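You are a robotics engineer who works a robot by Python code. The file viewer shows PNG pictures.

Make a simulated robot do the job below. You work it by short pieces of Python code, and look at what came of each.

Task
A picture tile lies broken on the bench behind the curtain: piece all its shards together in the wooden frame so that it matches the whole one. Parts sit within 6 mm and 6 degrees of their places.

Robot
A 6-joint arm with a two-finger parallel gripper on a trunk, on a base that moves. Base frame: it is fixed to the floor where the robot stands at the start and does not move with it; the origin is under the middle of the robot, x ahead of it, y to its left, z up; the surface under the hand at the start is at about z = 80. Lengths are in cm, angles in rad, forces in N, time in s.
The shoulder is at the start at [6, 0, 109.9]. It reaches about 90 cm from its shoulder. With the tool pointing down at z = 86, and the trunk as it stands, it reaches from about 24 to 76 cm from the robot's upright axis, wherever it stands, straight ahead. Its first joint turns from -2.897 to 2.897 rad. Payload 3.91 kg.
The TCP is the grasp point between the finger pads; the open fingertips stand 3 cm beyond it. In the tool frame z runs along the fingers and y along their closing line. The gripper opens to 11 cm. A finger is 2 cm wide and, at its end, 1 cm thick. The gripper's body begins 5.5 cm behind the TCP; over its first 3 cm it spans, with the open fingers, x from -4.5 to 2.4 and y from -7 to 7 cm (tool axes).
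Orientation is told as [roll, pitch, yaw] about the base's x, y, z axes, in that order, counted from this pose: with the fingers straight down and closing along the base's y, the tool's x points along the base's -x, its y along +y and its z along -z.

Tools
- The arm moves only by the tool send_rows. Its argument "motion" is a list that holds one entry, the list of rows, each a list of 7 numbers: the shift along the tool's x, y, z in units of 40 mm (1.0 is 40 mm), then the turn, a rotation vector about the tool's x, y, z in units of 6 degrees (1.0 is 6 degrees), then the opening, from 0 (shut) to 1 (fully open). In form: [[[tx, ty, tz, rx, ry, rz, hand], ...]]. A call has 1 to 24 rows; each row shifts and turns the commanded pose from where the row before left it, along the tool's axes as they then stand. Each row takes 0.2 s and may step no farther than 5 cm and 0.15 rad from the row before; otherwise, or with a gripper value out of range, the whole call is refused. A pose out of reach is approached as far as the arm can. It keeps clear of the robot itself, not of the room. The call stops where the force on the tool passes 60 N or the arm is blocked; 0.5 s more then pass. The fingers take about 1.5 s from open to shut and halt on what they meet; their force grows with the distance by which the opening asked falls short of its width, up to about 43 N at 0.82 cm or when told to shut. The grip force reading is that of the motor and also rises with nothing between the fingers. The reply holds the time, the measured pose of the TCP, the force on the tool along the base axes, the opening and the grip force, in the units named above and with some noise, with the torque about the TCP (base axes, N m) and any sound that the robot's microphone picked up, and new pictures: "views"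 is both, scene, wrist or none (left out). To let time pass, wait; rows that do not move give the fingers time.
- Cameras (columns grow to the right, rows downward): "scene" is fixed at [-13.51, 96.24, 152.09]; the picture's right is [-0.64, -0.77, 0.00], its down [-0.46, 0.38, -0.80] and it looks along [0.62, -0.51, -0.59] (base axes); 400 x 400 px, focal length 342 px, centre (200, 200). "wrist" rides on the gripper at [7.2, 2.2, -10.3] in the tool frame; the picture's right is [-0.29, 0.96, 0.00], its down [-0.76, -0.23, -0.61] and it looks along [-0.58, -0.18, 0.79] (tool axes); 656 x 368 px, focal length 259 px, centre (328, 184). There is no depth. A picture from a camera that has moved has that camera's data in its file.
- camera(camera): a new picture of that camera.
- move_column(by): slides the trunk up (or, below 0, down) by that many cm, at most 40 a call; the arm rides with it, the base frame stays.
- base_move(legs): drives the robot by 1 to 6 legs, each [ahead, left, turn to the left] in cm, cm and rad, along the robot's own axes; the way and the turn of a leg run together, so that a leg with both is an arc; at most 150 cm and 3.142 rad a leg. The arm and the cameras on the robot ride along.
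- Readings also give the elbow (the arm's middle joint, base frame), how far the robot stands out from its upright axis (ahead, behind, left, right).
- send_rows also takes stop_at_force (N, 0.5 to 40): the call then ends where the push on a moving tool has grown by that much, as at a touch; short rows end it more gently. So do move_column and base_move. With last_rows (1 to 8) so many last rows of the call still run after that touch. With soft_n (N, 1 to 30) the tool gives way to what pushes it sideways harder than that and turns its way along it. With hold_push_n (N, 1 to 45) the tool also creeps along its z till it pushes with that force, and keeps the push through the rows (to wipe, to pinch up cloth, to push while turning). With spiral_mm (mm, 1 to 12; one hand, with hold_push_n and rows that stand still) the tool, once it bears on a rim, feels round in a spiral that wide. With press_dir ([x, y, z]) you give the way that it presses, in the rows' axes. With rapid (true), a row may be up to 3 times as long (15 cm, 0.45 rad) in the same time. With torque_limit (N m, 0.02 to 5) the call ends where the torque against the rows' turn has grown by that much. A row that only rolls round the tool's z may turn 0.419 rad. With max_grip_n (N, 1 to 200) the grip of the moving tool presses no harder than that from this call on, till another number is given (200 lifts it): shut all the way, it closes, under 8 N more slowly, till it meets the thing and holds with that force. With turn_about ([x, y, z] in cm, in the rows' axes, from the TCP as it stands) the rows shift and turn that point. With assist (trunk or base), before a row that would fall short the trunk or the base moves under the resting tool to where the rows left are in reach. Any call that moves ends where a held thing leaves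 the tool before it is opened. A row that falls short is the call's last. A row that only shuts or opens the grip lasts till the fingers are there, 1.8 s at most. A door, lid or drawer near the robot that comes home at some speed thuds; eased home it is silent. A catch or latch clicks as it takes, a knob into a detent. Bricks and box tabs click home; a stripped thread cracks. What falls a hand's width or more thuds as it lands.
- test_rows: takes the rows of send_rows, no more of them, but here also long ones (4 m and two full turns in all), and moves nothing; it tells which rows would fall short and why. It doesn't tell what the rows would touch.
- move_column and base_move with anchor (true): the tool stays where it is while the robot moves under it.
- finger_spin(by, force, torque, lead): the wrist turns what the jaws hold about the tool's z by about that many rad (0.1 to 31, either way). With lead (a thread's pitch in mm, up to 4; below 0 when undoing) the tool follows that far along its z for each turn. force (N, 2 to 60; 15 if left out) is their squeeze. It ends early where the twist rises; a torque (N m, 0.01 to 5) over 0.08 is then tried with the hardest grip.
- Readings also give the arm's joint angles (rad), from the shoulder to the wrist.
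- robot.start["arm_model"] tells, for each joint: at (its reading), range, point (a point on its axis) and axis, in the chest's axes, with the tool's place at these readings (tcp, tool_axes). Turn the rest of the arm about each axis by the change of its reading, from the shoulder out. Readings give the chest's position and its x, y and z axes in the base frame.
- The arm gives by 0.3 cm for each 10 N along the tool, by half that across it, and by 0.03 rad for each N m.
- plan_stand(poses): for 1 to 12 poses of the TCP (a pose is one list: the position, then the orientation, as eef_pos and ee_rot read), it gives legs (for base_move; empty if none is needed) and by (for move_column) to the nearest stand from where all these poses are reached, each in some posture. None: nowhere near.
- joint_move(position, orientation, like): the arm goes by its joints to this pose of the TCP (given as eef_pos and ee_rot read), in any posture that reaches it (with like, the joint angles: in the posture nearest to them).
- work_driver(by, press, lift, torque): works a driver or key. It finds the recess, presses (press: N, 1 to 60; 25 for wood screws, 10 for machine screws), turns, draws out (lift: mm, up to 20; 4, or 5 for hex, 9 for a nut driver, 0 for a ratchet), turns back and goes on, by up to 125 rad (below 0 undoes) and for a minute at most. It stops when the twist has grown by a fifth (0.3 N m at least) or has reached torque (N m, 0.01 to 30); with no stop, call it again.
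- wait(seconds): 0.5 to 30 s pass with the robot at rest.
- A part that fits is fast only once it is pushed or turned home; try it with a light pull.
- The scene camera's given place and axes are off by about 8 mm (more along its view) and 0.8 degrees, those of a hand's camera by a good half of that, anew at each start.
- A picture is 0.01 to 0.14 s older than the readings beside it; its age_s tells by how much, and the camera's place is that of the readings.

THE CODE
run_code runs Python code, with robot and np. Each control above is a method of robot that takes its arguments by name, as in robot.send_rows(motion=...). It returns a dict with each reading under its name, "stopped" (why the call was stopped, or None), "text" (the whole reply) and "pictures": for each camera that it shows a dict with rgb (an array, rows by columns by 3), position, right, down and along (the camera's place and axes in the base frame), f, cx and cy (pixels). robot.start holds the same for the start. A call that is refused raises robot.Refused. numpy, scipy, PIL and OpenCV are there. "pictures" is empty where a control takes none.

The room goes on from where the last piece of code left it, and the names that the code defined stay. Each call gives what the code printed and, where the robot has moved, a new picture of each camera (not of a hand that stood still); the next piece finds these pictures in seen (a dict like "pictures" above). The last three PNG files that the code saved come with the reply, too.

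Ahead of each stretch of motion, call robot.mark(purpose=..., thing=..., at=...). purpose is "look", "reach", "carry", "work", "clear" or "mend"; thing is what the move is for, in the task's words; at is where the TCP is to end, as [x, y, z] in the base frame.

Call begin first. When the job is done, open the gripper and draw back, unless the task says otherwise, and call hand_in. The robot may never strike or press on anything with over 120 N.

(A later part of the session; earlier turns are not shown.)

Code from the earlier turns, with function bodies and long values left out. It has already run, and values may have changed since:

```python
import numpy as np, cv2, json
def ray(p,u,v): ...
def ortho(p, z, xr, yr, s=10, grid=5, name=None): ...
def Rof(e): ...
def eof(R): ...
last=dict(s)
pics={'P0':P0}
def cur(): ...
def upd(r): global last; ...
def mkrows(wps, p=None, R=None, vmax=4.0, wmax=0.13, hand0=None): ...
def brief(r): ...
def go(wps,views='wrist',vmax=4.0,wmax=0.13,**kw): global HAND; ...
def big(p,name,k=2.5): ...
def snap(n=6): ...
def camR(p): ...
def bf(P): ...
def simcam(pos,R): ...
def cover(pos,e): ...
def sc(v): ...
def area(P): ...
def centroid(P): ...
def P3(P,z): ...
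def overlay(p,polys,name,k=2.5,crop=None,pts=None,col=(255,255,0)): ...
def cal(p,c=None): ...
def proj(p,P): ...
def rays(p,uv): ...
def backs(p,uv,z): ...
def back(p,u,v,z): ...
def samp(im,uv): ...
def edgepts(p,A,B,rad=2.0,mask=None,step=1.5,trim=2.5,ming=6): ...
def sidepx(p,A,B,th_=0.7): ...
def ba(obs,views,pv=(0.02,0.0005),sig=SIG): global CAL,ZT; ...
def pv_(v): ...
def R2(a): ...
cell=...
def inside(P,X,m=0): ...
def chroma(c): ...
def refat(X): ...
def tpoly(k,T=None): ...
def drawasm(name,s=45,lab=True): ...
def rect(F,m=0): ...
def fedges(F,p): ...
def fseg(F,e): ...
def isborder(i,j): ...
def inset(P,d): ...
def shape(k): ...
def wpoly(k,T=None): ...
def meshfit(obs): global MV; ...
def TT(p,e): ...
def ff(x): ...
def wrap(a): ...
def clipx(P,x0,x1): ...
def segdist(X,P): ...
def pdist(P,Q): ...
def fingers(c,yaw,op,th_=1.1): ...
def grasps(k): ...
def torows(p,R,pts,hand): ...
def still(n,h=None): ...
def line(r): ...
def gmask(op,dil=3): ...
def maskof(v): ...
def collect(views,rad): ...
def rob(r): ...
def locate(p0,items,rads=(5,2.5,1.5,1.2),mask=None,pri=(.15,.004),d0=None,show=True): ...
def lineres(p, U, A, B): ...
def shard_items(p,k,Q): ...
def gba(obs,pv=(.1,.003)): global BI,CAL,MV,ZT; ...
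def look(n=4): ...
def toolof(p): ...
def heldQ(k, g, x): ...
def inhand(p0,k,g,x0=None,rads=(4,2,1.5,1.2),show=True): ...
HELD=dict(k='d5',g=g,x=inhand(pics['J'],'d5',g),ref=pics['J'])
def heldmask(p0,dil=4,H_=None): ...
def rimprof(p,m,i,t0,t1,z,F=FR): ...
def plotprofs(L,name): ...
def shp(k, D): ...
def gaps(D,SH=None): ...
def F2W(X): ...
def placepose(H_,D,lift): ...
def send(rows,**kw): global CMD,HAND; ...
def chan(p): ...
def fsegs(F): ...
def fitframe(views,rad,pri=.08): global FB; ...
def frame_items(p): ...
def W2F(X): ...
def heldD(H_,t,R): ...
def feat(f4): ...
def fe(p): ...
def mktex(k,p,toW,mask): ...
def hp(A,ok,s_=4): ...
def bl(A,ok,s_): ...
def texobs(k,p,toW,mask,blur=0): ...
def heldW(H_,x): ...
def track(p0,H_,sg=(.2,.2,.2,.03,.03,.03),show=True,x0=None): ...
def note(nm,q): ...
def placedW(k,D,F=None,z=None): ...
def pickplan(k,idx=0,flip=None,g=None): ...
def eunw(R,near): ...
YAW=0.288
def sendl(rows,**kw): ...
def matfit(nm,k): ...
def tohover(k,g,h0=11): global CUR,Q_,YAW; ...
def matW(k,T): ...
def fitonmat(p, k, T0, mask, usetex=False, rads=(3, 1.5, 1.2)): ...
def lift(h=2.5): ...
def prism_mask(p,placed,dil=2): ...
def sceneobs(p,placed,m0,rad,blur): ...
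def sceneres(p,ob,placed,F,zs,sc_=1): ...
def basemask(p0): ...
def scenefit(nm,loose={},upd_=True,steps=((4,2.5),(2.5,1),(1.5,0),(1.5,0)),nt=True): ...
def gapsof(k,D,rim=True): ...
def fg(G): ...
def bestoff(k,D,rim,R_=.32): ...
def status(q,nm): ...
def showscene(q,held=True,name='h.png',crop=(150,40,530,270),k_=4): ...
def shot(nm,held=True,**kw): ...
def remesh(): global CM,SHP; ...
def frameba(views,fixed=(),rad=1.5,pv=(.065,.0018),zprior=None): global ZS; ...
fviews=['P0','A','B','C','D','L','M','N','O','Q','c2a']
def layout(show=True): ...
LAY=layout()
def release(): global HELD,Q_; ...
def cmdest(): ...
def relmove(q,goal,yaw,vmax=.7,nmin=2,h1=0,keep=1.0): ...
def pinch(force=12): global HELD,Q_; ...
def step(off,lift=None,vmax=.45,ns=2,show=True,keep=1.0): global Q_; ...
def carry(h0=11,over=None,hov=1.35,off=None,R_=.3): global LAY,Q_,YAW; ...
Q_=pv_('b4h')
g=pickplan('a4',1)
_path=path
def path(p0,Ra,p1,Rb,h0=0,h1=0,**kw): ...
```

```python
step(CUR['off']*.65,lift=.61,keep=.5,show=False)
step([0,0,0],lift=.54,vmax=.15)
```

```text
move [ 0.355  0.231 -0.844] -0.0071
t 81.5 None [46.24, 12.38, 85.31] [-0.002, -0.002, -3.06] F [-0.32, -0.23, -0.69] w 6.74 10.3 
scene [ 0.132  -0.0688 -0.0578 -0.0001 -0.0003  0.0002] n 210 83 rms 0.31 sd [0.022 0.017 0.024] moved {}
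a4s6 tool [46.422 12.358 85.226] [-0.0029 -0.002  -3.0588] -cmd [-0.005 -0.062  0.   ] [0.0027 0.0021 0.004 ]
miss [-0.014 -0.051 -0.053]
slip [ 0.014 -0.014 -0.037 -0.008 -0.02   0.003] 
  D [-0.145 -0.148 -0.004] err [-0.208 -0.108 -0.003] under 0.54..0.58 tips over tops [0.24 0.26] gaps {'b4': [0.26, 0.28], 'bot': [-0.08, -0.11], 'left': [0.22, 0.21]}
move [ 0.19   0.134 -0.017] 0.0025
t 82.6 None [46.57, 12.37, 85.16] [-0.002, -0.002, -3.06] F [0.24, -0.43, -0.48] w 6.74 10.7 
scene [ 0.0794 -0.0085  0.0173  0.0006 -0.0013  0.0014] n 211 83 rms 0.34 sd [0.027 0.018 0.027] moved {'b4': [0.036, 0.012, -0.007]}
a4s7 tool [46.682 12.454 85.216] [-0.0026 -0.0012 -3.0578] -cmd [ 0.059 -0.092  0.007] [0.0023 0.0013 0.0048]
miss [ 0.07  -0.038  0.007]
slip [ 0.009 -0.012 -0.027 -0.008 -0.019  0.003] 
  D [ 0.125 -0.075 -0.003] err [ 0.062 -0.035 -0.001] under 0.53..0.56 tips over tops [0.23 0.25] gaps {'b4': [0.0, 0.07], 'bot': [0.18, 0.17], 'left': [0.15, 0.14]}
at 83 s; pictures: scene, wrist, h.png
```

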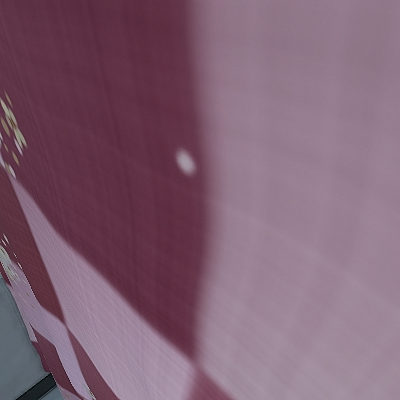

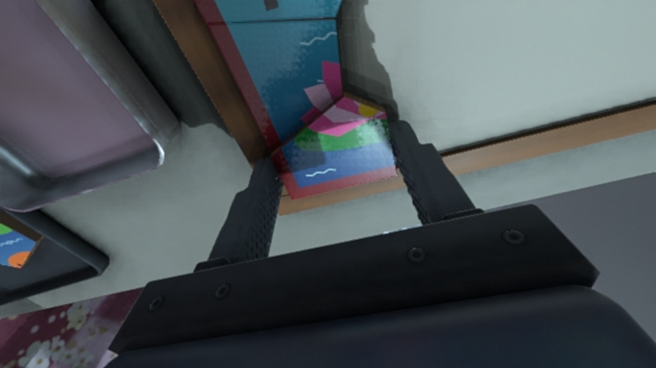

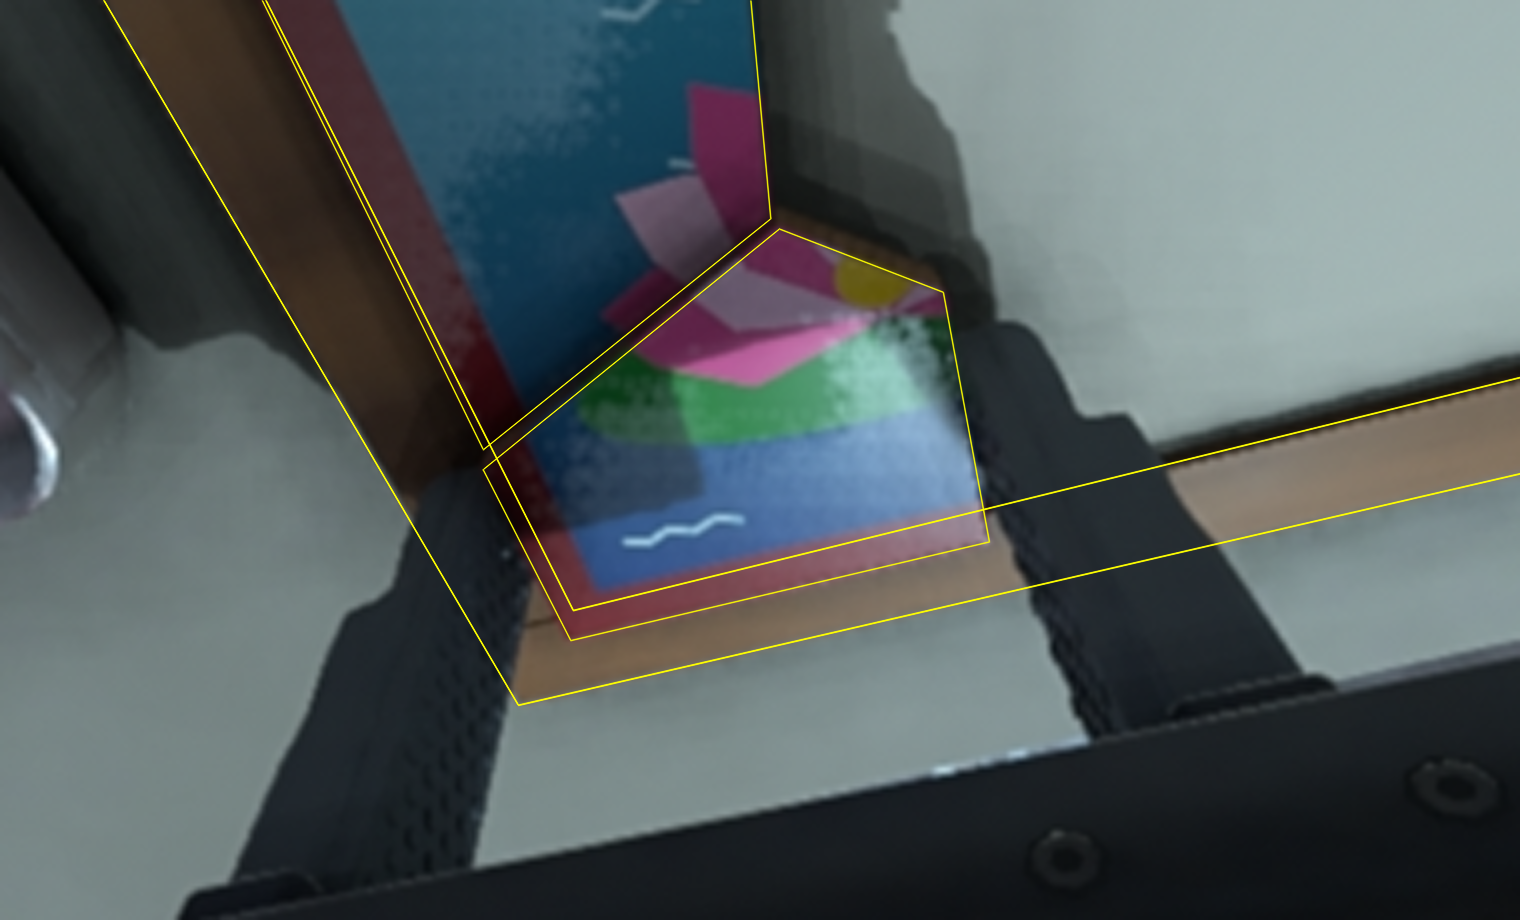

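```python
release()
for i in range(4): pickplan('c5',i)
for i in range(3): pickplan('d1',i)
for i in range(3): pickplan('d2',i)
```

```text
t 83.4 None [46.56, 12.4, 85.21] [-0.004, -0.003, -3.06] F [0.04, -0.22, 0.01] w 7.45 0.0 
scene [ 0.0902 -0.016   0.0297  0.0004 -0.0014  0.001 ] n 213 162 rms 0.36 sd [0.02  0.016 0.019] moved {'a4': [0.026, 0.005, 0.001]}
a4r tool [46.684 12.478 85.281] [-0.0035 -0.0019 -3.0582] -cmd [ 0.057 -0.063  0.067] [0.0031 0.0019 0.0042]
track [ 0.01   0.003 -0.021 -0.005 -0.01  -0.001] n 70 rms 0.5 sd [0.049 0.017 0.09  0.017 0.012 0.006]
a4 D [ 0.151 -0.07  -0.001] drift [0.026 0.005 0.001] top height [ 0.02 -0.02 -0.05 -0.06 -0.02] gaps {'b4': [-0.02, 0.06], 'bot': [0.2, 0.2], 'left': [0.14, 0.14]}
c5 w 7.25 s 1.25 yS 1.39 yT -0.13 reach 60.5 63.3 clr [(3.03, 'b5'), (5.61, 'd4')]
c5 w 7.36 s -1.50 yS -1.39 yT -2.92 reach 60.9 63.7 clr [(2.81, 'b5'), (6.86, 'c4')]
c5 w 5.81 s 1.70 yS 0.04 yT -1.49 reach 58.0 60.8 clr [(1.08, 'c4'), (4.47, 'b5')]
c5 w 5.92 s -2.00 yS 0.42 yT -1.11 reach 57.9 60.8 clr [(1.45, 'c4'), (4.44, 'b5')]
d1 w 6.83 s 0.10 yS -1.93 yT 0.74 reach 63.8 59.5 clr [(2.11, 'c1'), (3.31, 'd2')]
d1 w 6.59 s 0.05 yS -1.36 yT 1.31 reach 63.3 60.0 clr [(1.73, 'c1'), (4.54, 'd2')]
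d1 w 6.56 s -0.40 yS -2.39 yT 0.28 reach 63.4 59.9 clr [(1.54, 'd2'), (3.32, 'c1')]
d2 w 6.15 s 0.00 yS 0.04 yT 1.31 reach 63.3 54.1 clr [(0.68, 'd1'), (0.69, 'd3')]
d2 w 6.33 s -0.10 yS 0.52 yT 1.79 reach 63.6 54.4 clr [(0.28, 'd1'), (1.06, 'd3')]
d2 w 6.30 s -0.05 yS -0.28 yT 1.00 reach 63.3 54.3 clr [(1.01, 'd1'), (1.34, 'd3')]
at 83 s; pictures: scene, wrist, h.png
```

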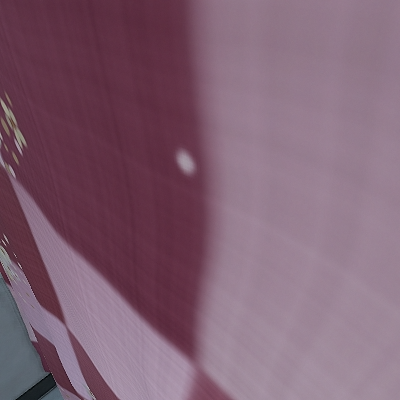

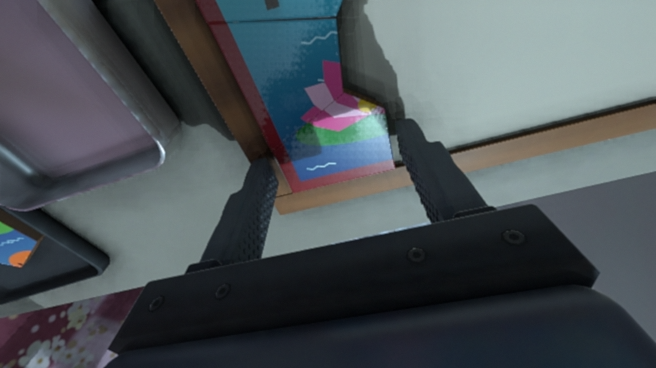

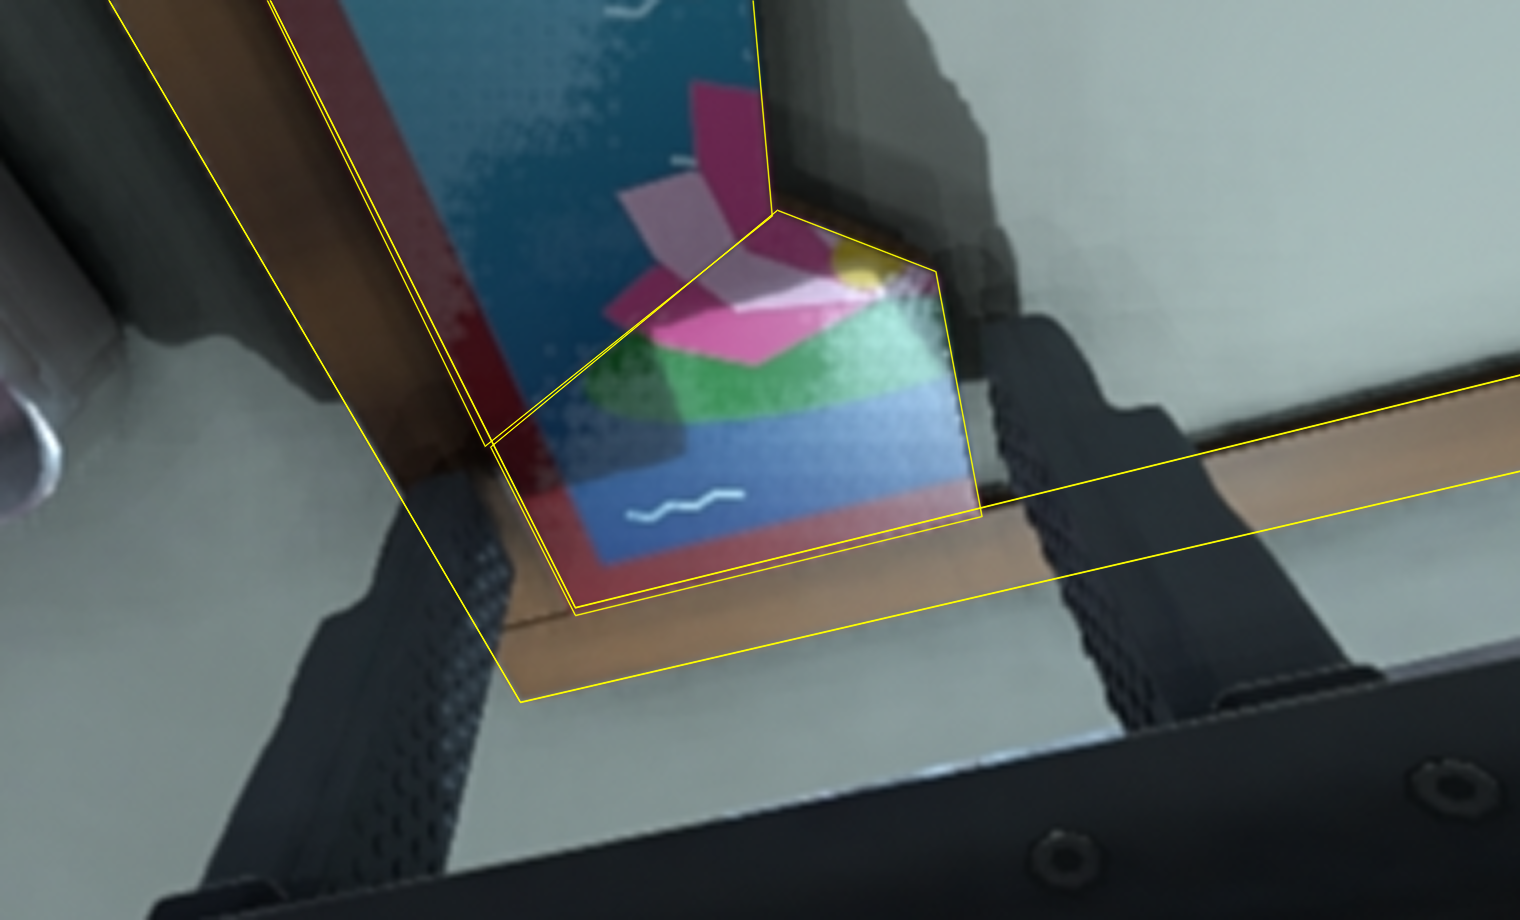

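```python
frameba(fviews[:4]+fviews[5:]+['c2s3'])
g=pickplan('c5',2); tohover('c5',g)
```

```text
{'x': 55.118, 'y': 1.652, 'a': 0.084, 'H': 20.075, 'W': 30.1, 'w': 1.812, 'zr': 81.471, 'ZS': 81.95} sd [0.021 0.025 0.001 0.026 0.037 0.005 0.025 0.023] rms 0.249
{'d5': [0.003, -0.029, 0.003], 'c2': [-0.079, -0.019, 0.012], 'b4': [0.01, -0.059, -0.01], 'a4': [0.128, -0.074, -0.0]}
c5 w 5.81 s 1.70 yS 0.04 yT -1.49 reach 58.0 60.8 clr [(1.08, 'c4'), (4.47, 'b5')]
t 89.6 None [56.47, 79.07, 85.63] [-0.008, 0.001, 0.042] F [-0.37, 0.12, -0.26] w 6.83 0.0 
locate [-0.0473  0.0882 -0.0517  0.0011 -0.0008  0.0002] n 566 rms 0.284 sd [0.0047 0.0035 0.0087 0.0004 0.0006 0.0003]
c5h tool [56.484 79.215 85.48 ] [-0.0064 -0.0003  0.043 ] -cmd [ 0.08  -0.077 -0.008] [-0.0061 -0.0004  0.0003]
at 90 s; pictures: scene, wrist, h.png
```

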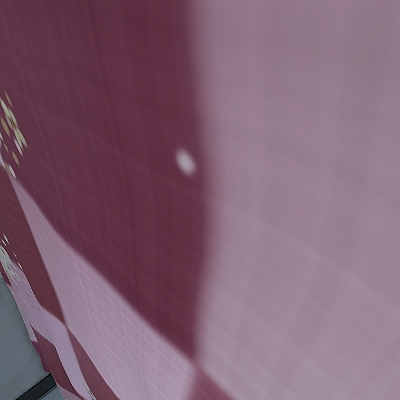

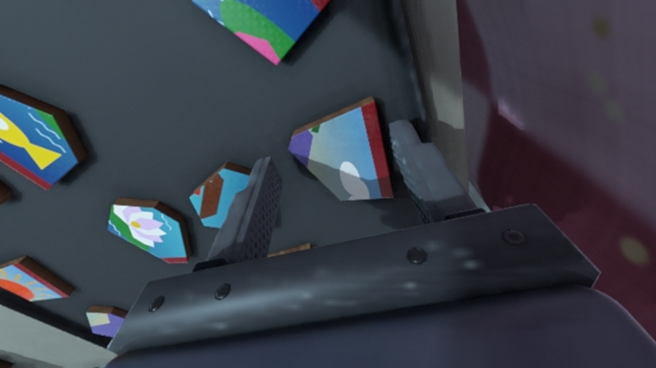

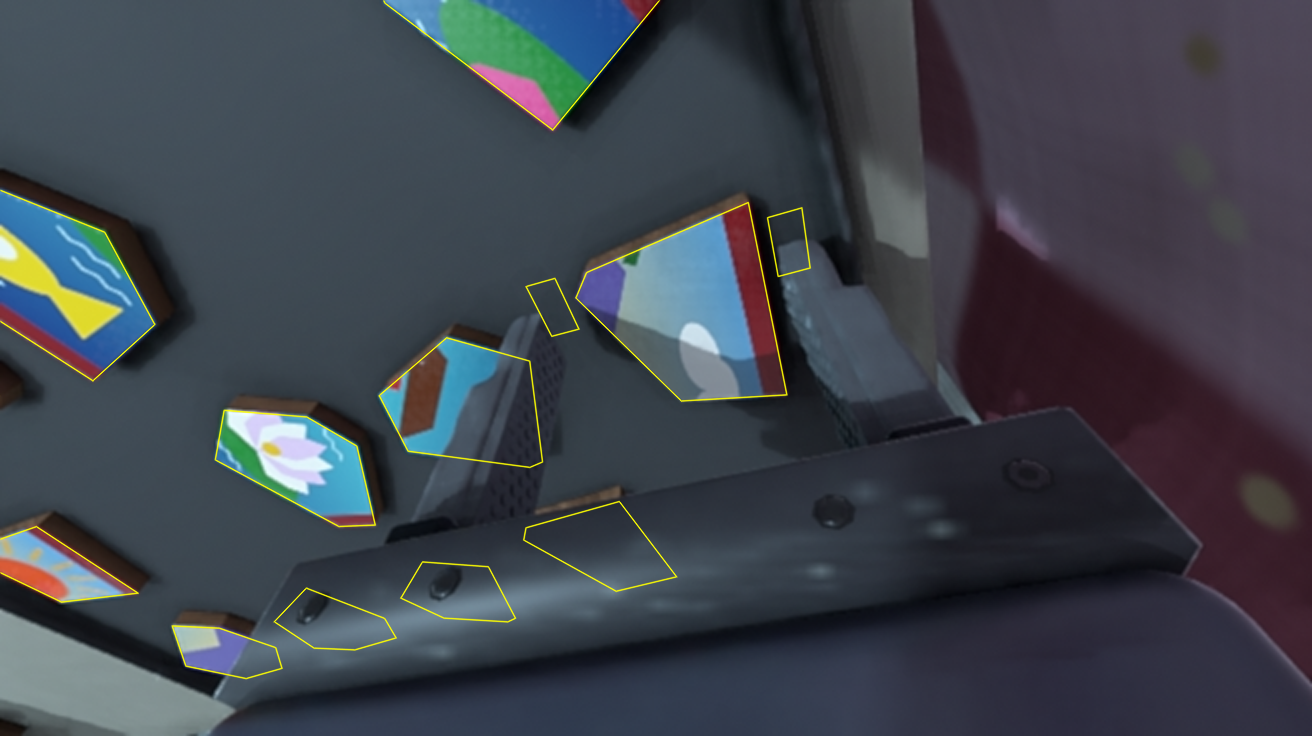

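```python
def gripok():
    d=3+HELD['x'][2]; ok=abs(last['gripper_width']-HELD['g']['w']+.05)<.15 and .19<d<.44 and np.abs(HELD['x'][[0,1]]).max()<.3 and abs(HELD['x'][5])<.03
    if not ok: print('CHECK GRIP')
    return ok
pinch(14)
if gripok(): carry()
```

```text
on mat shift [-0.001 -0.    -0.003] rms 0.18
t 92.0 None [56.26, 79.06, 83.74] [-0.004, -0.003, 0.044] F [-0.08, -0.08, 0.08] w 5.76 11.4 
locate [ 0.0519  0.086   0.0132  0.      0.0001 -0.0009] n 390 rms 0.264 sd [0.0051 0.0056 0.0165 0.0007 0.0007 0.0003]
c5g tool [56.289 79.28  83.709] [-0.0041 -0.0023  0.0433] -cmd [-0.024 -0.031 -0.07 ] [-0.0037 -0.0024  0.0031]
miss [-0.069  0.001 -0.087]
on mat shift [ 0.042 -0.053  0.005] rms 0.33
held [ 0.106 -0.057 -2.603  0.004  0.002  0.002] depth 0.4 w model 5.81
track [ 0.011  0.001 -0.022 -0.003 -0.    -0.001] n 92 rms 0.39 sd [0.018 0.005 0.031 0.008 0.006 0.002]
open joints min 0.041 med 0.066; border [0.08, 9.0, 0.12, 0.16]
target [-0.029 -0.012  0.   ] {'c2': [0.13, 0.07], 'd5': [0.07, 0.07], 'top': [0.08, 0.08]} inside [-0.09 -0.29  0.  ] 0.17 over rim [ 0.14 -0.27  0.  ] 0.35 True
t 97.0 None [61.75, 10.16, 85.88] [0.002, -0.002, -1.488] F [0.11, -0.24, -0.61] w 5.76 11.1 
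scene [ 0.0373  0.0121  0.047   0.0008 -0.0014  0.001 ] n 152 368 rms 0.42 sd [0.015 0.014 0.021] moved {}
c5a tool [61.81  10.16  85.848] [ 0.0038 -0.0009 -1.4853] -cmd [ 0.002  0.098 -0.059] [-0.0006 -0.0037  0.0025]
slip [ 0.013 -0.009 -0.024  0.004 -0.01   0.005] 
  D [ 0.261 -0.456  0.003] err [ 0.29  -0.444  0.003] under 1.27..1.32 tips over tops [0.91 0.89] gaps {'c2': [0.6, 0.56], 'd5': [0.58, 0.58], 'top': [-0.22, -0.2]}
at 97 s; pictures: scene, wrist, h.png
```

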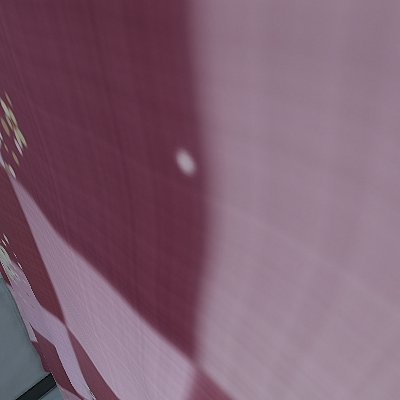

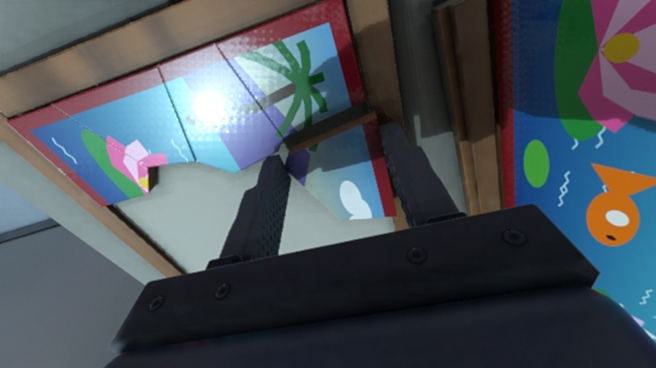

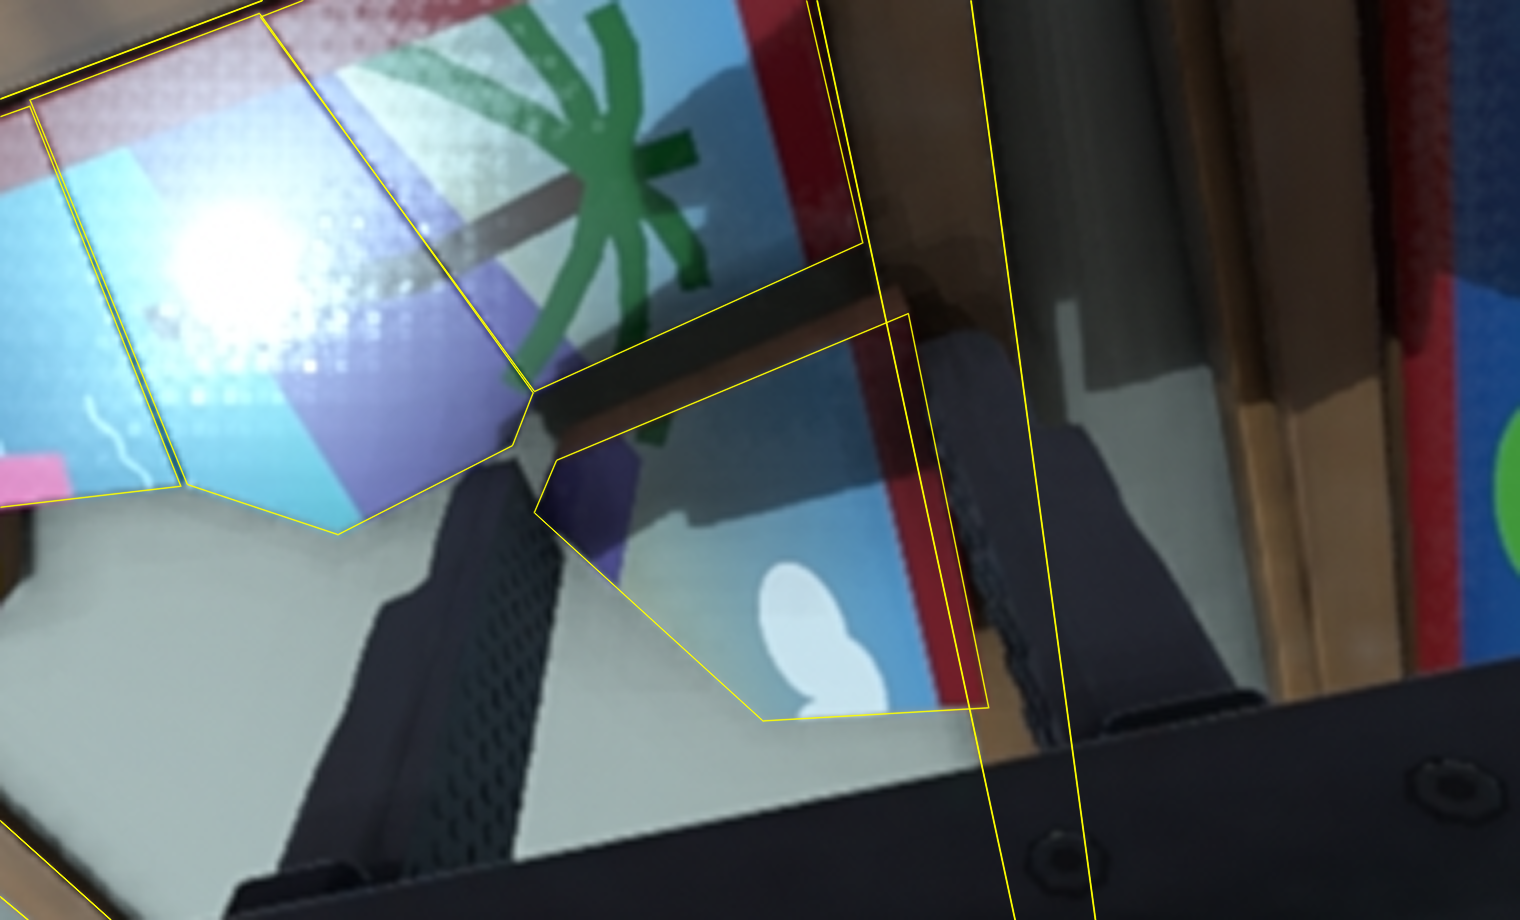

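```python
RIMS=('top','left','bot','right')
def seatok(D):
    k=HELD['k']; G=gapsof(k,D); G0=gapsof(k,LAY[k])
    rim=min([G[s_].min() for s_ in G if s_ in RIMS]+[9]); ex=max([(G[s_].mean()-G0[s_].mean()) for s_ in G if s_ not in RIMS or s_ in('top','left')]+[-9])
    return rim>.04 and ex<.06 and np.abs((D-LAY[k])[:2]).max()<.11 and abs(D[2]-LAY[k][2])<.012
def seat(rel=True,f=.65):
    d=3+HELD['x'][2]; lf=max(d+.19,.5); l1=max(lf+.02,.61) if CUR['over'] else lf+.02
    step(CUR['off']*f,lift=l1,keep=.5,show=False)
    def safe():
        F=np.array(last.get('mean force',last['ft_force'])); x=track(pics[CUR['nm']],HELD,show=False)-HELD['x0']
        return not last['stopped'] and np.abs(F).max()<2.2 and np.abs(x[:2]).max()<.07 and np.abs(x[3:]).max()<.035
    if not safe(): print('CHECK'); showscene(Q_); return
    for i in range(2):
        D=step([0,0,0],lift=max(lf,.55) if CUR['over'] else lf,vmax=.15,show=False)
        if not safe(): print('CHECK'); showscene(Q_); return
        if seatok(D): break
    else:
        print('NOT SEATED'); showscene(Q_); return
    fviews.append(CUR['nm'])
    if rel: release()
    else: showscene(Q_)
seat()
```

```text
move [-0.204  0.254 -0.685] -0.0028
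t 98.1 None [61.5, 10.43, 85.18] [0.002, -0.002, -1.488] F [-0.22, -0.42, -0.55] w 5.76 11.6 
scene [ 0.0374 -0.0394  0.0487  0.0007 -0.0015  0.0015] n 163 381 rms 0.42 sd [0.014 0.013 0.02 ] moved {}
c5s8 tool [61.588 10.431 85.225] [ 0.0026 -0.0006 -1.4852] -cmd [-0.016  0.062  0.029] [-0.0004 -0.0026  0.0052]
miss [-0.017  0.018  0.062]
slip [ 0.013 -0.009 -0.022  0.005 -0.009  0.005] 
  D [ 0.06  -0.166  0.003] err [ 0.089 -0.154  0.003] under 0.65..0.69 tips over tops [0.28 0.27] gaps {'c2': [0.29, 0.25], 'd5': [0.24, 0.24], 'top': [-0.02, -0.0]}
move [-0.088  0.146 -0.085] -0.0029
t 99.2 None [61.37, 10.47, 85.34] [0.002, -0.002, -1.488] F [-0.05, -0.43, -0.3] w 5.76 11.6 
scene [ 0.1213  0.0086 -0.0287  0.0006 -0.0014  0.0011] n 163 387 rms 0.42 sd [0.013 0.013 0.02 ] moved {}
c5s9 tool [61.535 10.529 85.23 ] [ 0.0035 -0.0014 -1.4853] -cmd [0.017 0.012 0.111] [-0.001  -0.0033  0.005 ]
miss [ 0.035 -0.049  0.09 ]
slip [ 0.015 -0.009 -0.027  0.003 -0.01   0.005] 
  D [ 0.018 -0.067  0.003] err [ 0.047 -0.055  0.003] under 0.65..0.70 tips over tops [0.29 0.27] gaps {'c2': [0.18, 0.14], 'd5': [0.15, 0.15], 'top': [0.02, 0.04]}
move [-0.035  0.049 -0.09 ] -0.0028
t 100.1 None [61.44, 10.42, 85.12] [0.002, -0.002, -1.488] F [-0.01, 0.13, -0.22] w 5.76 11.8 
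scene [ 0.0163  0.0366  0.0098  0.0004 -0.0015  0.0013] n 160 383 rms 0.41 sd [0.013 0.012 0.019] moved {}
c5s10 tool [61.475 10.615 85.119] [ 0.0033 -0.0009 -1.4859] -cmd [-0.009  0.046  0.085] [-0.0005 -0.003   0.0043]
miss [-0.025  0.037 -0.021]
slip [ 0.012 -0.01  -0.023  0.004 -0.009  0.005] 
  D [-0.036  0.025  0.002] err [-0.007  0.037  0.002] under 0.54..0.59 tips over tops [0.18 0.16] gaps {'c2': [0.07, 0.04], 'd5': [0.05, 0.05], 'top': [0.08, 0.09]}
t 100.9 None [61.46, 10.45, 85.13] [0.001, 0.001, -1.498] F [0.08, 0.11, -0.21] w 6.54 0.1 
scene [ 0.0227  0.0562  0.0254  0.0003 -0.0011  0.001 ] n 169 484 rms 0.39 sd [0.013 0.012 0.016] moved {}
c5r tool [61.49  10.642 85.121] [ 0.0019 -0.0002 -1.4949] -cmd [0.004 0.066 0.072] [ 0.0002 -0.0014 -0.0047]
track [ 0.011 -0.002 -0.03   0.007 -0.007  0.001] n 94 rms 0.41 sd [0.021 0.006 0.039 0.015 0.008 0.002]
c5 D [-0.044  0.023 -0.004] drift [-0.008 -0.002 -0.007] top height [-0.05 -0.05 -0.    0.03 -0.02] gaps {'c2': [0.08, 0.02], 'd5': [0.05, 0.04], 'top': [0.11, 0.08]}
at 101 s; pictures: scene, wrist, h.png
```

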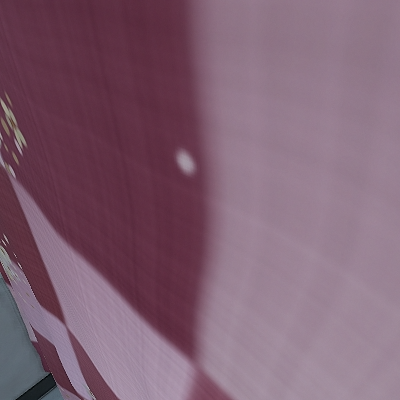

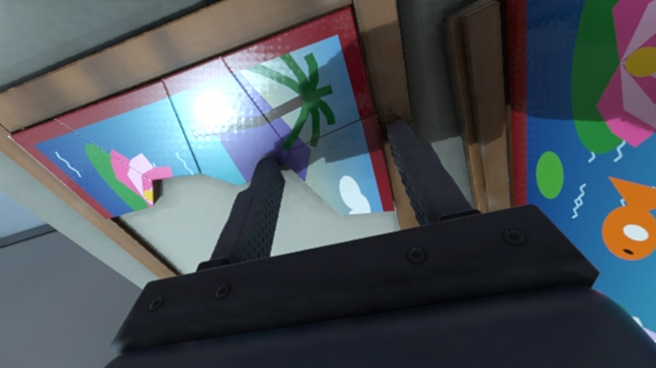

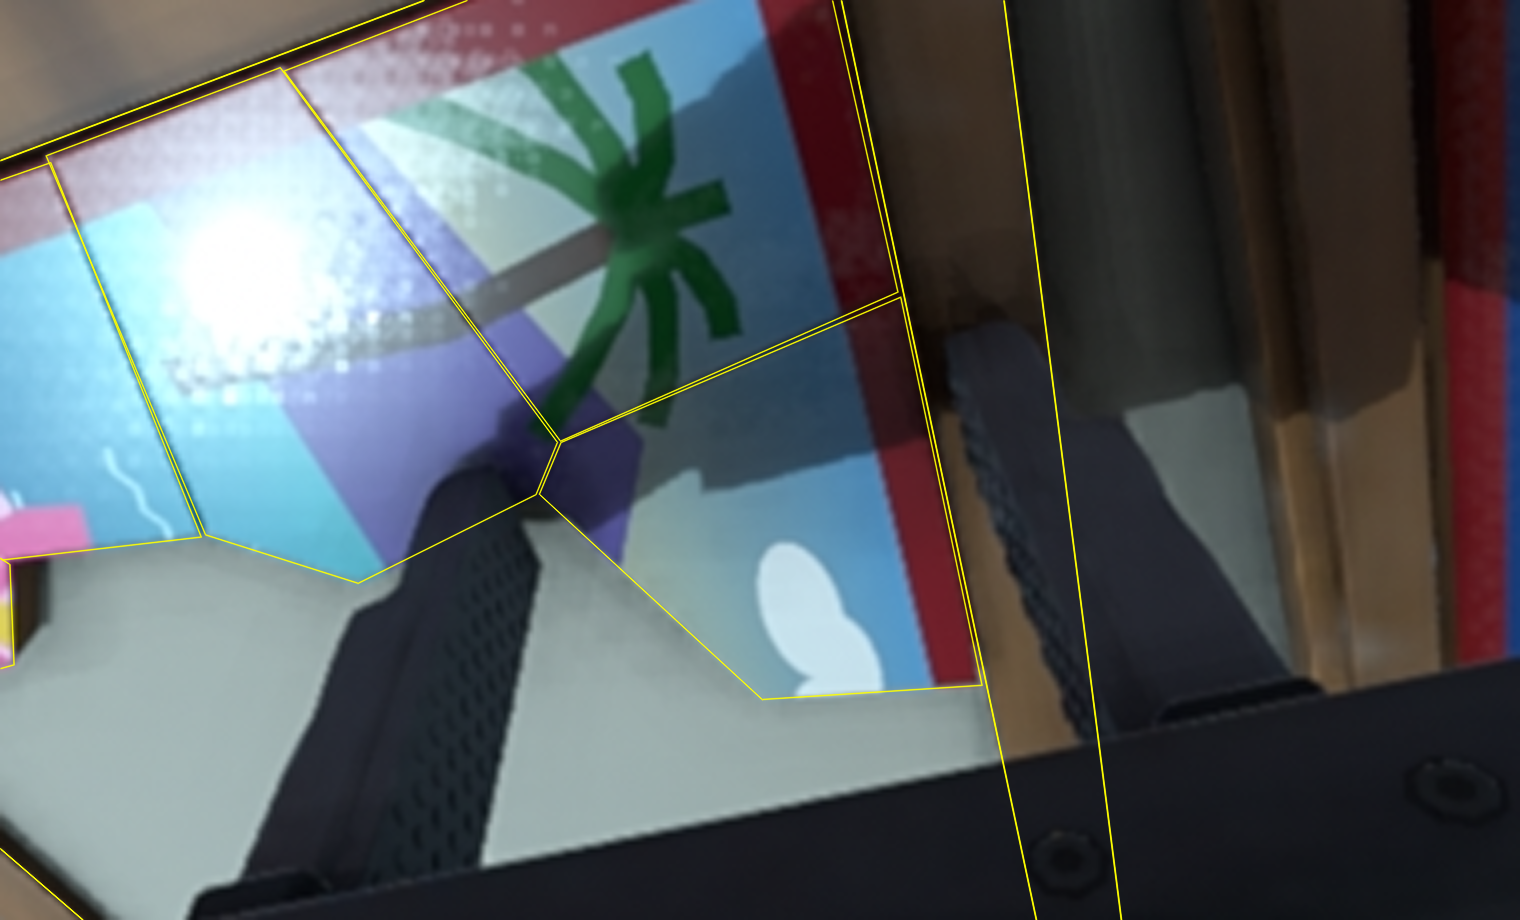

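```python
print([bf(back(pv_('B'),u/2.5,v/2.5,80)).tolist() for u,v in [(330,478),(490,522),(760,615)]])
g=pickplan('d1',1,flip=np.pi); tohover('d1',g)
```

```text
[[91.7, 16.5, 80.0], [90.7, 30.0, 80.0], [91.4, 57.0, 80.0]]
d1 w 6.59 s 0.05 yS -1.36 yT 1.31 reach 63.2 60.0 clr [(1.73, 'c1'), (4.54, 'd2')]
t 104.6 None [73.74, 47.33, 85.6] [-0.003, -0.003, -1.36] F [-0.08, 0.09, -0.21] w 7.55 0.1 
locate [ 0.09    0.1109 -0.0577 -0.0017 -0.0022  0.0019] n 528 rms 0.317 sd [0.0039 0.0059 0.0109 0.0012 0.0005 0.0003]
d1h tool [73.894 47.472 85.522] [-0.0016 -0.0064 -1.3577] -cmd [0.132 0.093 0.012] [-0.0064  0.0002 -0.0002]
at 105 s; pictures: scene, wrist, h.png
```

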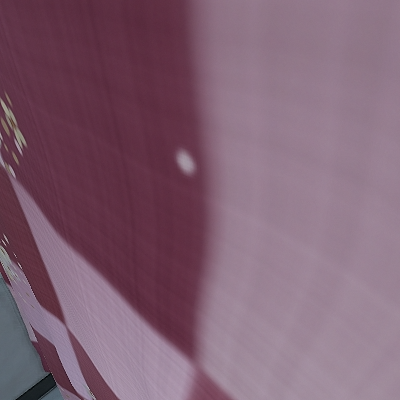

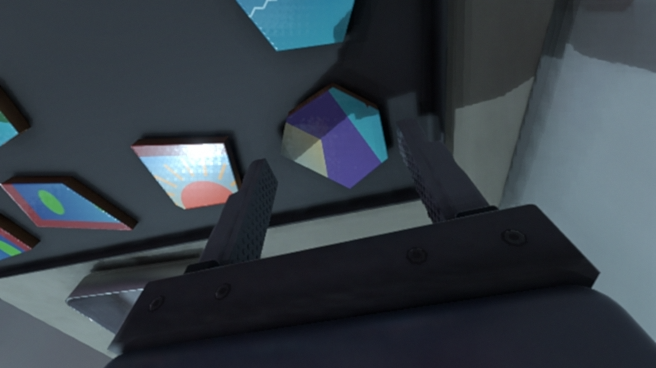

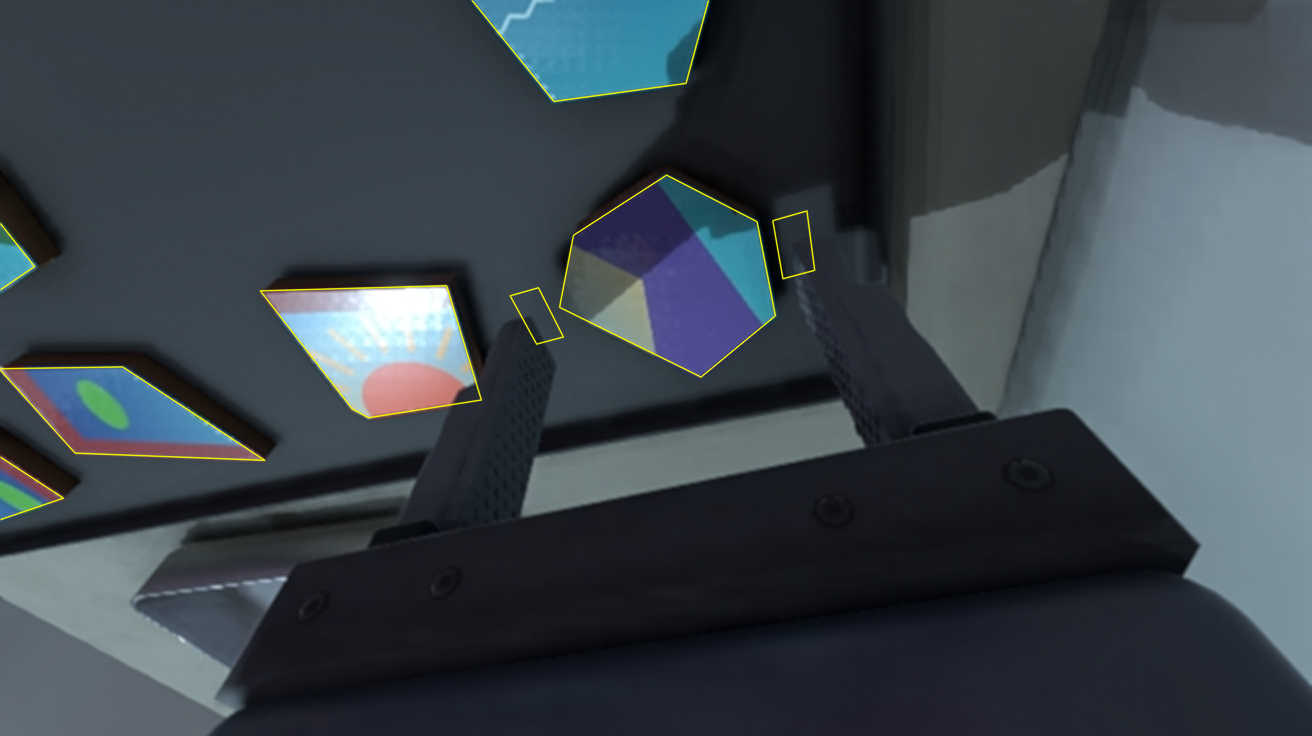

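```python
pinch()
if gripok(): carry()
```

```text
on mat shift [-0.003  0.001 -0.   ] rms 0.22
t 107.0 None [73.58, 47.24, 83.94] [-0.003, -0.001, -1.36] F [-0.11, 0.09, -0.07] w 6.56 7.9 
locate [ 0.1107  0.0362 -0.1293 -0.0022 -0.0012  0.0012] n 344 rms 0.295 sd [0.0047 0.005  0.0142 0.0014 0.0008 0.0004]
d1g tool [73.764 47.31  83.752] [-0.0016 -0.0035 -1.3575] -cmd [ 0.067 -0.018 -0.029] [-0.0035  0.0007  0.0003]
miss [ 0.019 -0.061 -0.044]
on mat shift [-0.051 -0.02  -0.004] rms 0.33
held [-0.067 -0.055 -2.646  0.002  0.004 -0.004] depth 0.35 w model 6.59
track [ 0.003  0.001 -0.006 -0.002  0.001 -0.001] n 58 rms 0.34 sd [0.023 0.008 0.049 0.009 0.01  0.003]
open joints min 0.028 med 0.066; border [0.08, 9.0, 0.12, 0.16]
target [ 0.032  0.007 -0.003] {'c5': [0.04, 0.04], 'd5': [0.1, 0.08]} inside [-0.17 -0.25  0.  ] 0.29 over rim [-0.17 -0.25  0.  ] 0.29 False
t 112.2 None [57.45, 6.16, 85.86] [-0.001, 0.005, 1.309] F [-0.14, -0.01, -0.56] w 6.56 8.8 
scene [-0.0628 -0.0646  0.0487  0.0003  0.0008  0.0003] n 199 308 rms 0.4 sd [0.014 0.017 0.011] moved {}
d1a tool [57.357  6.187 85.849] [0.0006 0.0044 1.3106] -cmd [-0.153 -0.049 -0.095] [-0.0038  0.0019 -0.0026]
slip [ 0.005  0.001 -0.011  0.     0.015 -0.002] 
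  D [-0.491 -0.537 -0.006] err [-0.523 -0.544 -0.003] under 1.22..1.28 tips over tops [0.9 0.9] gaps {'c5': [0.73, 0.73], 'd5': [0.53, 0.51]}
at 112 s; pictures: scene, wrist, h.png
```

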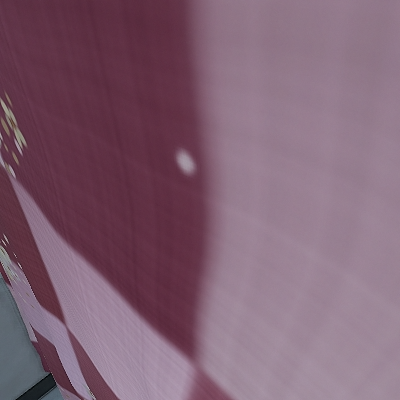

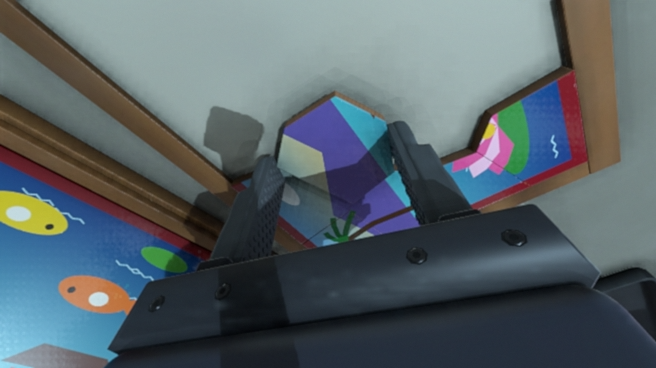

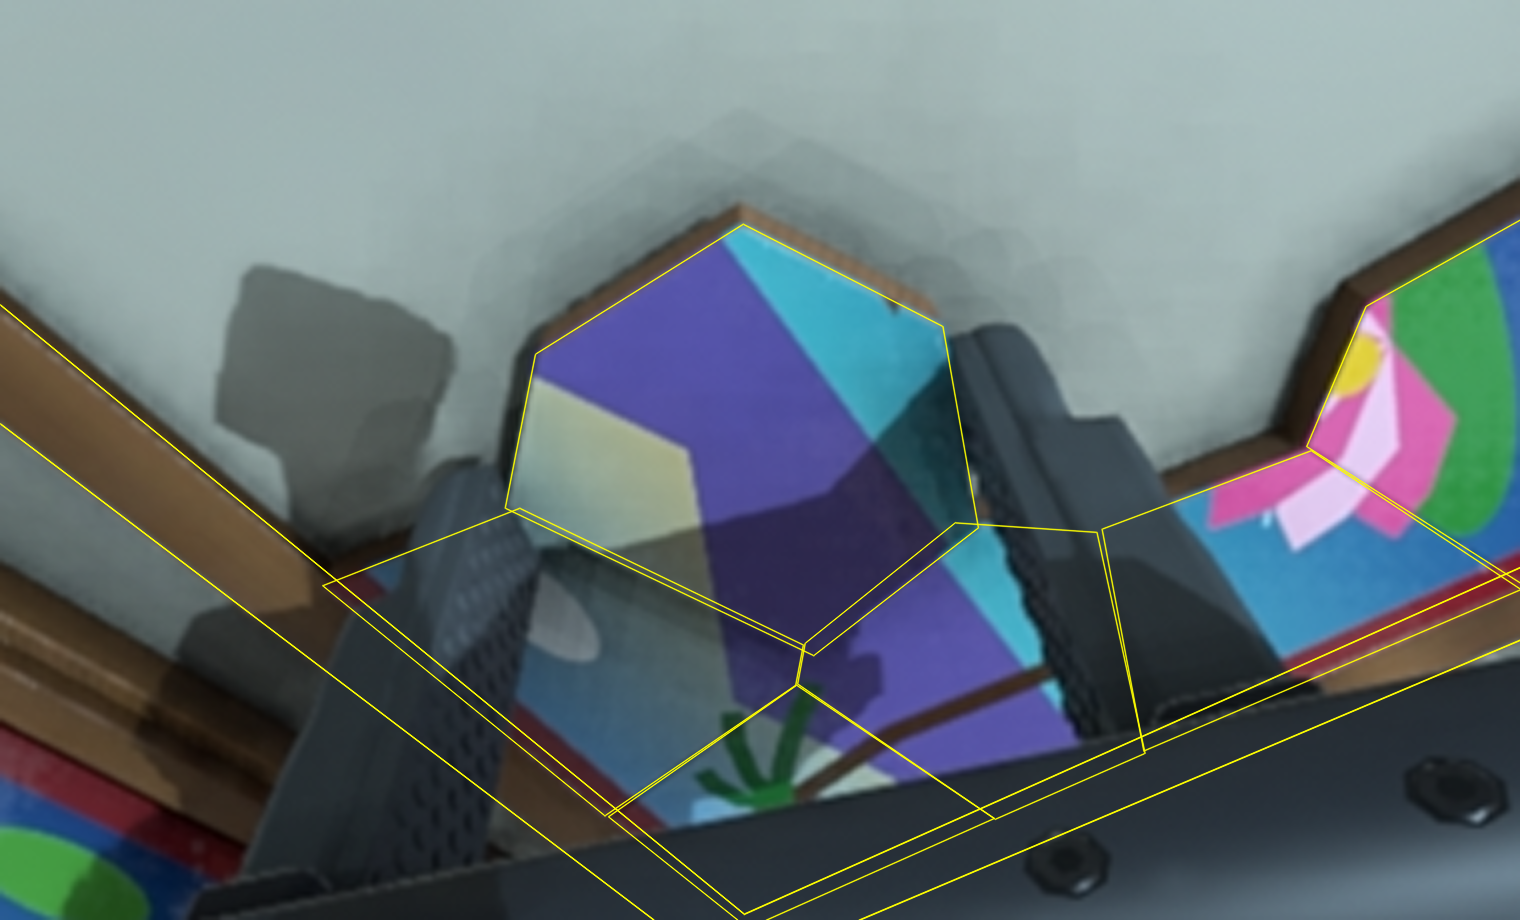

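```python
def seat(rel=True,f=.6,push=.025):
    k=HELD['k']; d=3+HELD['x'][2]; lf=max(d+.19,.5); l1=max(lf+.02,.61) if CUR['over'] else lf+.02
    step(CUR['off']*f,lift=l1,keep=.5,show=False)
    def safe():
        F=np.array(last.get('mean force',last['ft_force'])); x=track(pics[CUR['nm']],HELD,show=False)-HELD['x0']
        return not last['stopped'] and np.abs(F).max()<2.2 and np.abs(x[:2]).max()<.07 and np.abs(x[3:]).max()<.035
    if not safe(): print('CHECK'); showscene(Q_); return
    o=-CUR['off']/max(np.linalg.norm(CUR['off']),1e-6)*push
    if cell[k][0]==0: o[0]=min(o[0],0)
    for i in range(2):
        D=step(o,lift=max(lf,.55) if CUR['over'] else lf,vmax=.15,show=False)
        if not safe(): print('CHECK'); showscene(Q_); return
        if seatok(D): break
    else:
        print('NOT SEATED'); showscene(Q_); return
    fviews.append(CUR['nm'])
    if rel: release()
    else: showscene(Q_)
seat()
for i in range(3): pickplan('d2',i)
```

```text
move [ 0.38   0.419 -0.688] 0.0026
t 113.3 None [57.7, 6.61, 85.18] [0.002, 0.004, 1.319] F [0.23, -0.16, -0.64] w 6.56 8.7 
scene [-0.0653 -0.0321  0.0397  0.0006  0.0007  0.0003] n 186 299 rms 0.39 sd [0.013 0.016 0.011] moved {}
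d1s11 tool [57.659  6.618 85.215] [0.0022 0.0042 1.319 ] -cmd [-0.145 -0.012  0.005] [-0.0033  0.0031  0.0033]
miss [-0.078  0.012  0.055]
slip [ 0.003  0.002 -0.007  0.002  0.017 -0.002] 
  D [-0.159 -0.134  0.003] err [-0.191 -0.141  0.006] under 0.59..0.65 tips over tops [0.27 0.26] gaps {'c5': [0.25, 0.29], 'd5': [0.18, 0.19]}
move [ 0.181  0.165 -0.075] -0.0059
t 114.4 None [57.82, 6.69, 85.23] [0.004, 0.005, 1.31] F [0.07, 0.17, -0.57] w 6.56 8.5 
scene [-0.0231 -0.0191  0.0308 -0.0001 -0.0001 -0.0001] n 192 307 rms 0.39 sd [0.013 0.016 0.011] moved {}
d1s12 tool [57.821  6.726 85.214] [0.0031 0.0039 1.3104] -cmd [-0.156 -0.065  0.073] [-0.0026  0.0039  0.0006]
miss [-0.019 -0.057  0.073]
slip [ 0.005  0.002 -0.007  0.003  0.018 -0.003] 
  D [ 0.01  -0.035 -0.006] err [-0.023 -0.042 -0.003] under 0.59..0.65 tips over tops [0.27 0.25] gaps {'c5': [0.08, 0.07], 'd5': [0.14, 0.12]}
t 115.2 None [57.84, 6.72, 85.2] [0.001, 0.001, 1.309] F [-0.06, -0.18, -0.16] w 7.35 0.0 
scene [-0.0136 -0.0856  0.008   0.0009 -0.0003  0.0014] n 190 391 rms 0.35 sd [0.013 0.016 0.01 ] moved {'d1': [0.001, 0.042, -0.006]}
d1r tool [57.821  6.752 85.188] [ 0.0014 -0.0014  1.3102] -cmd [-0.148 -0.038  0.044] [0.0022 0.0008 0.0004]
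track [ 0.004 -0.003 -0.029 -0.01   0.02  -0.004] n 68 rms 0.33 sd [0.038 0.011 0.088 0.019 0.026 0.005]
d1 D [ 0.011  0.007 -0.012] drift [ 0.001  0.042 -0.006] top height [-0.11 -0.04  0.03  0.04  0.01 -0.11] gaps {'c5': [0.08, 0.03], 'd5': [0.11, 0.07]}
d2 w 6.15 s 0.00 yS 0.04 yT 1.31 reach 63.4 54.1 clr [(0.69, 'd3'), (5.78, 'c1')]
d2 w 6.33 s -0.10 yS 0.52 yT 1.79 reach 63.6 54.3 clr [(1.06, 'd3'), (5.68, 'c3')]
d2 w 6.30 s -0.05 yS -0.28 yT 1.00 reach 63.4 54.2 clr [(1.34, 'd3'), (4.87, 'c1')]
at 115 s; pictures: scene, wrist, h.png
```

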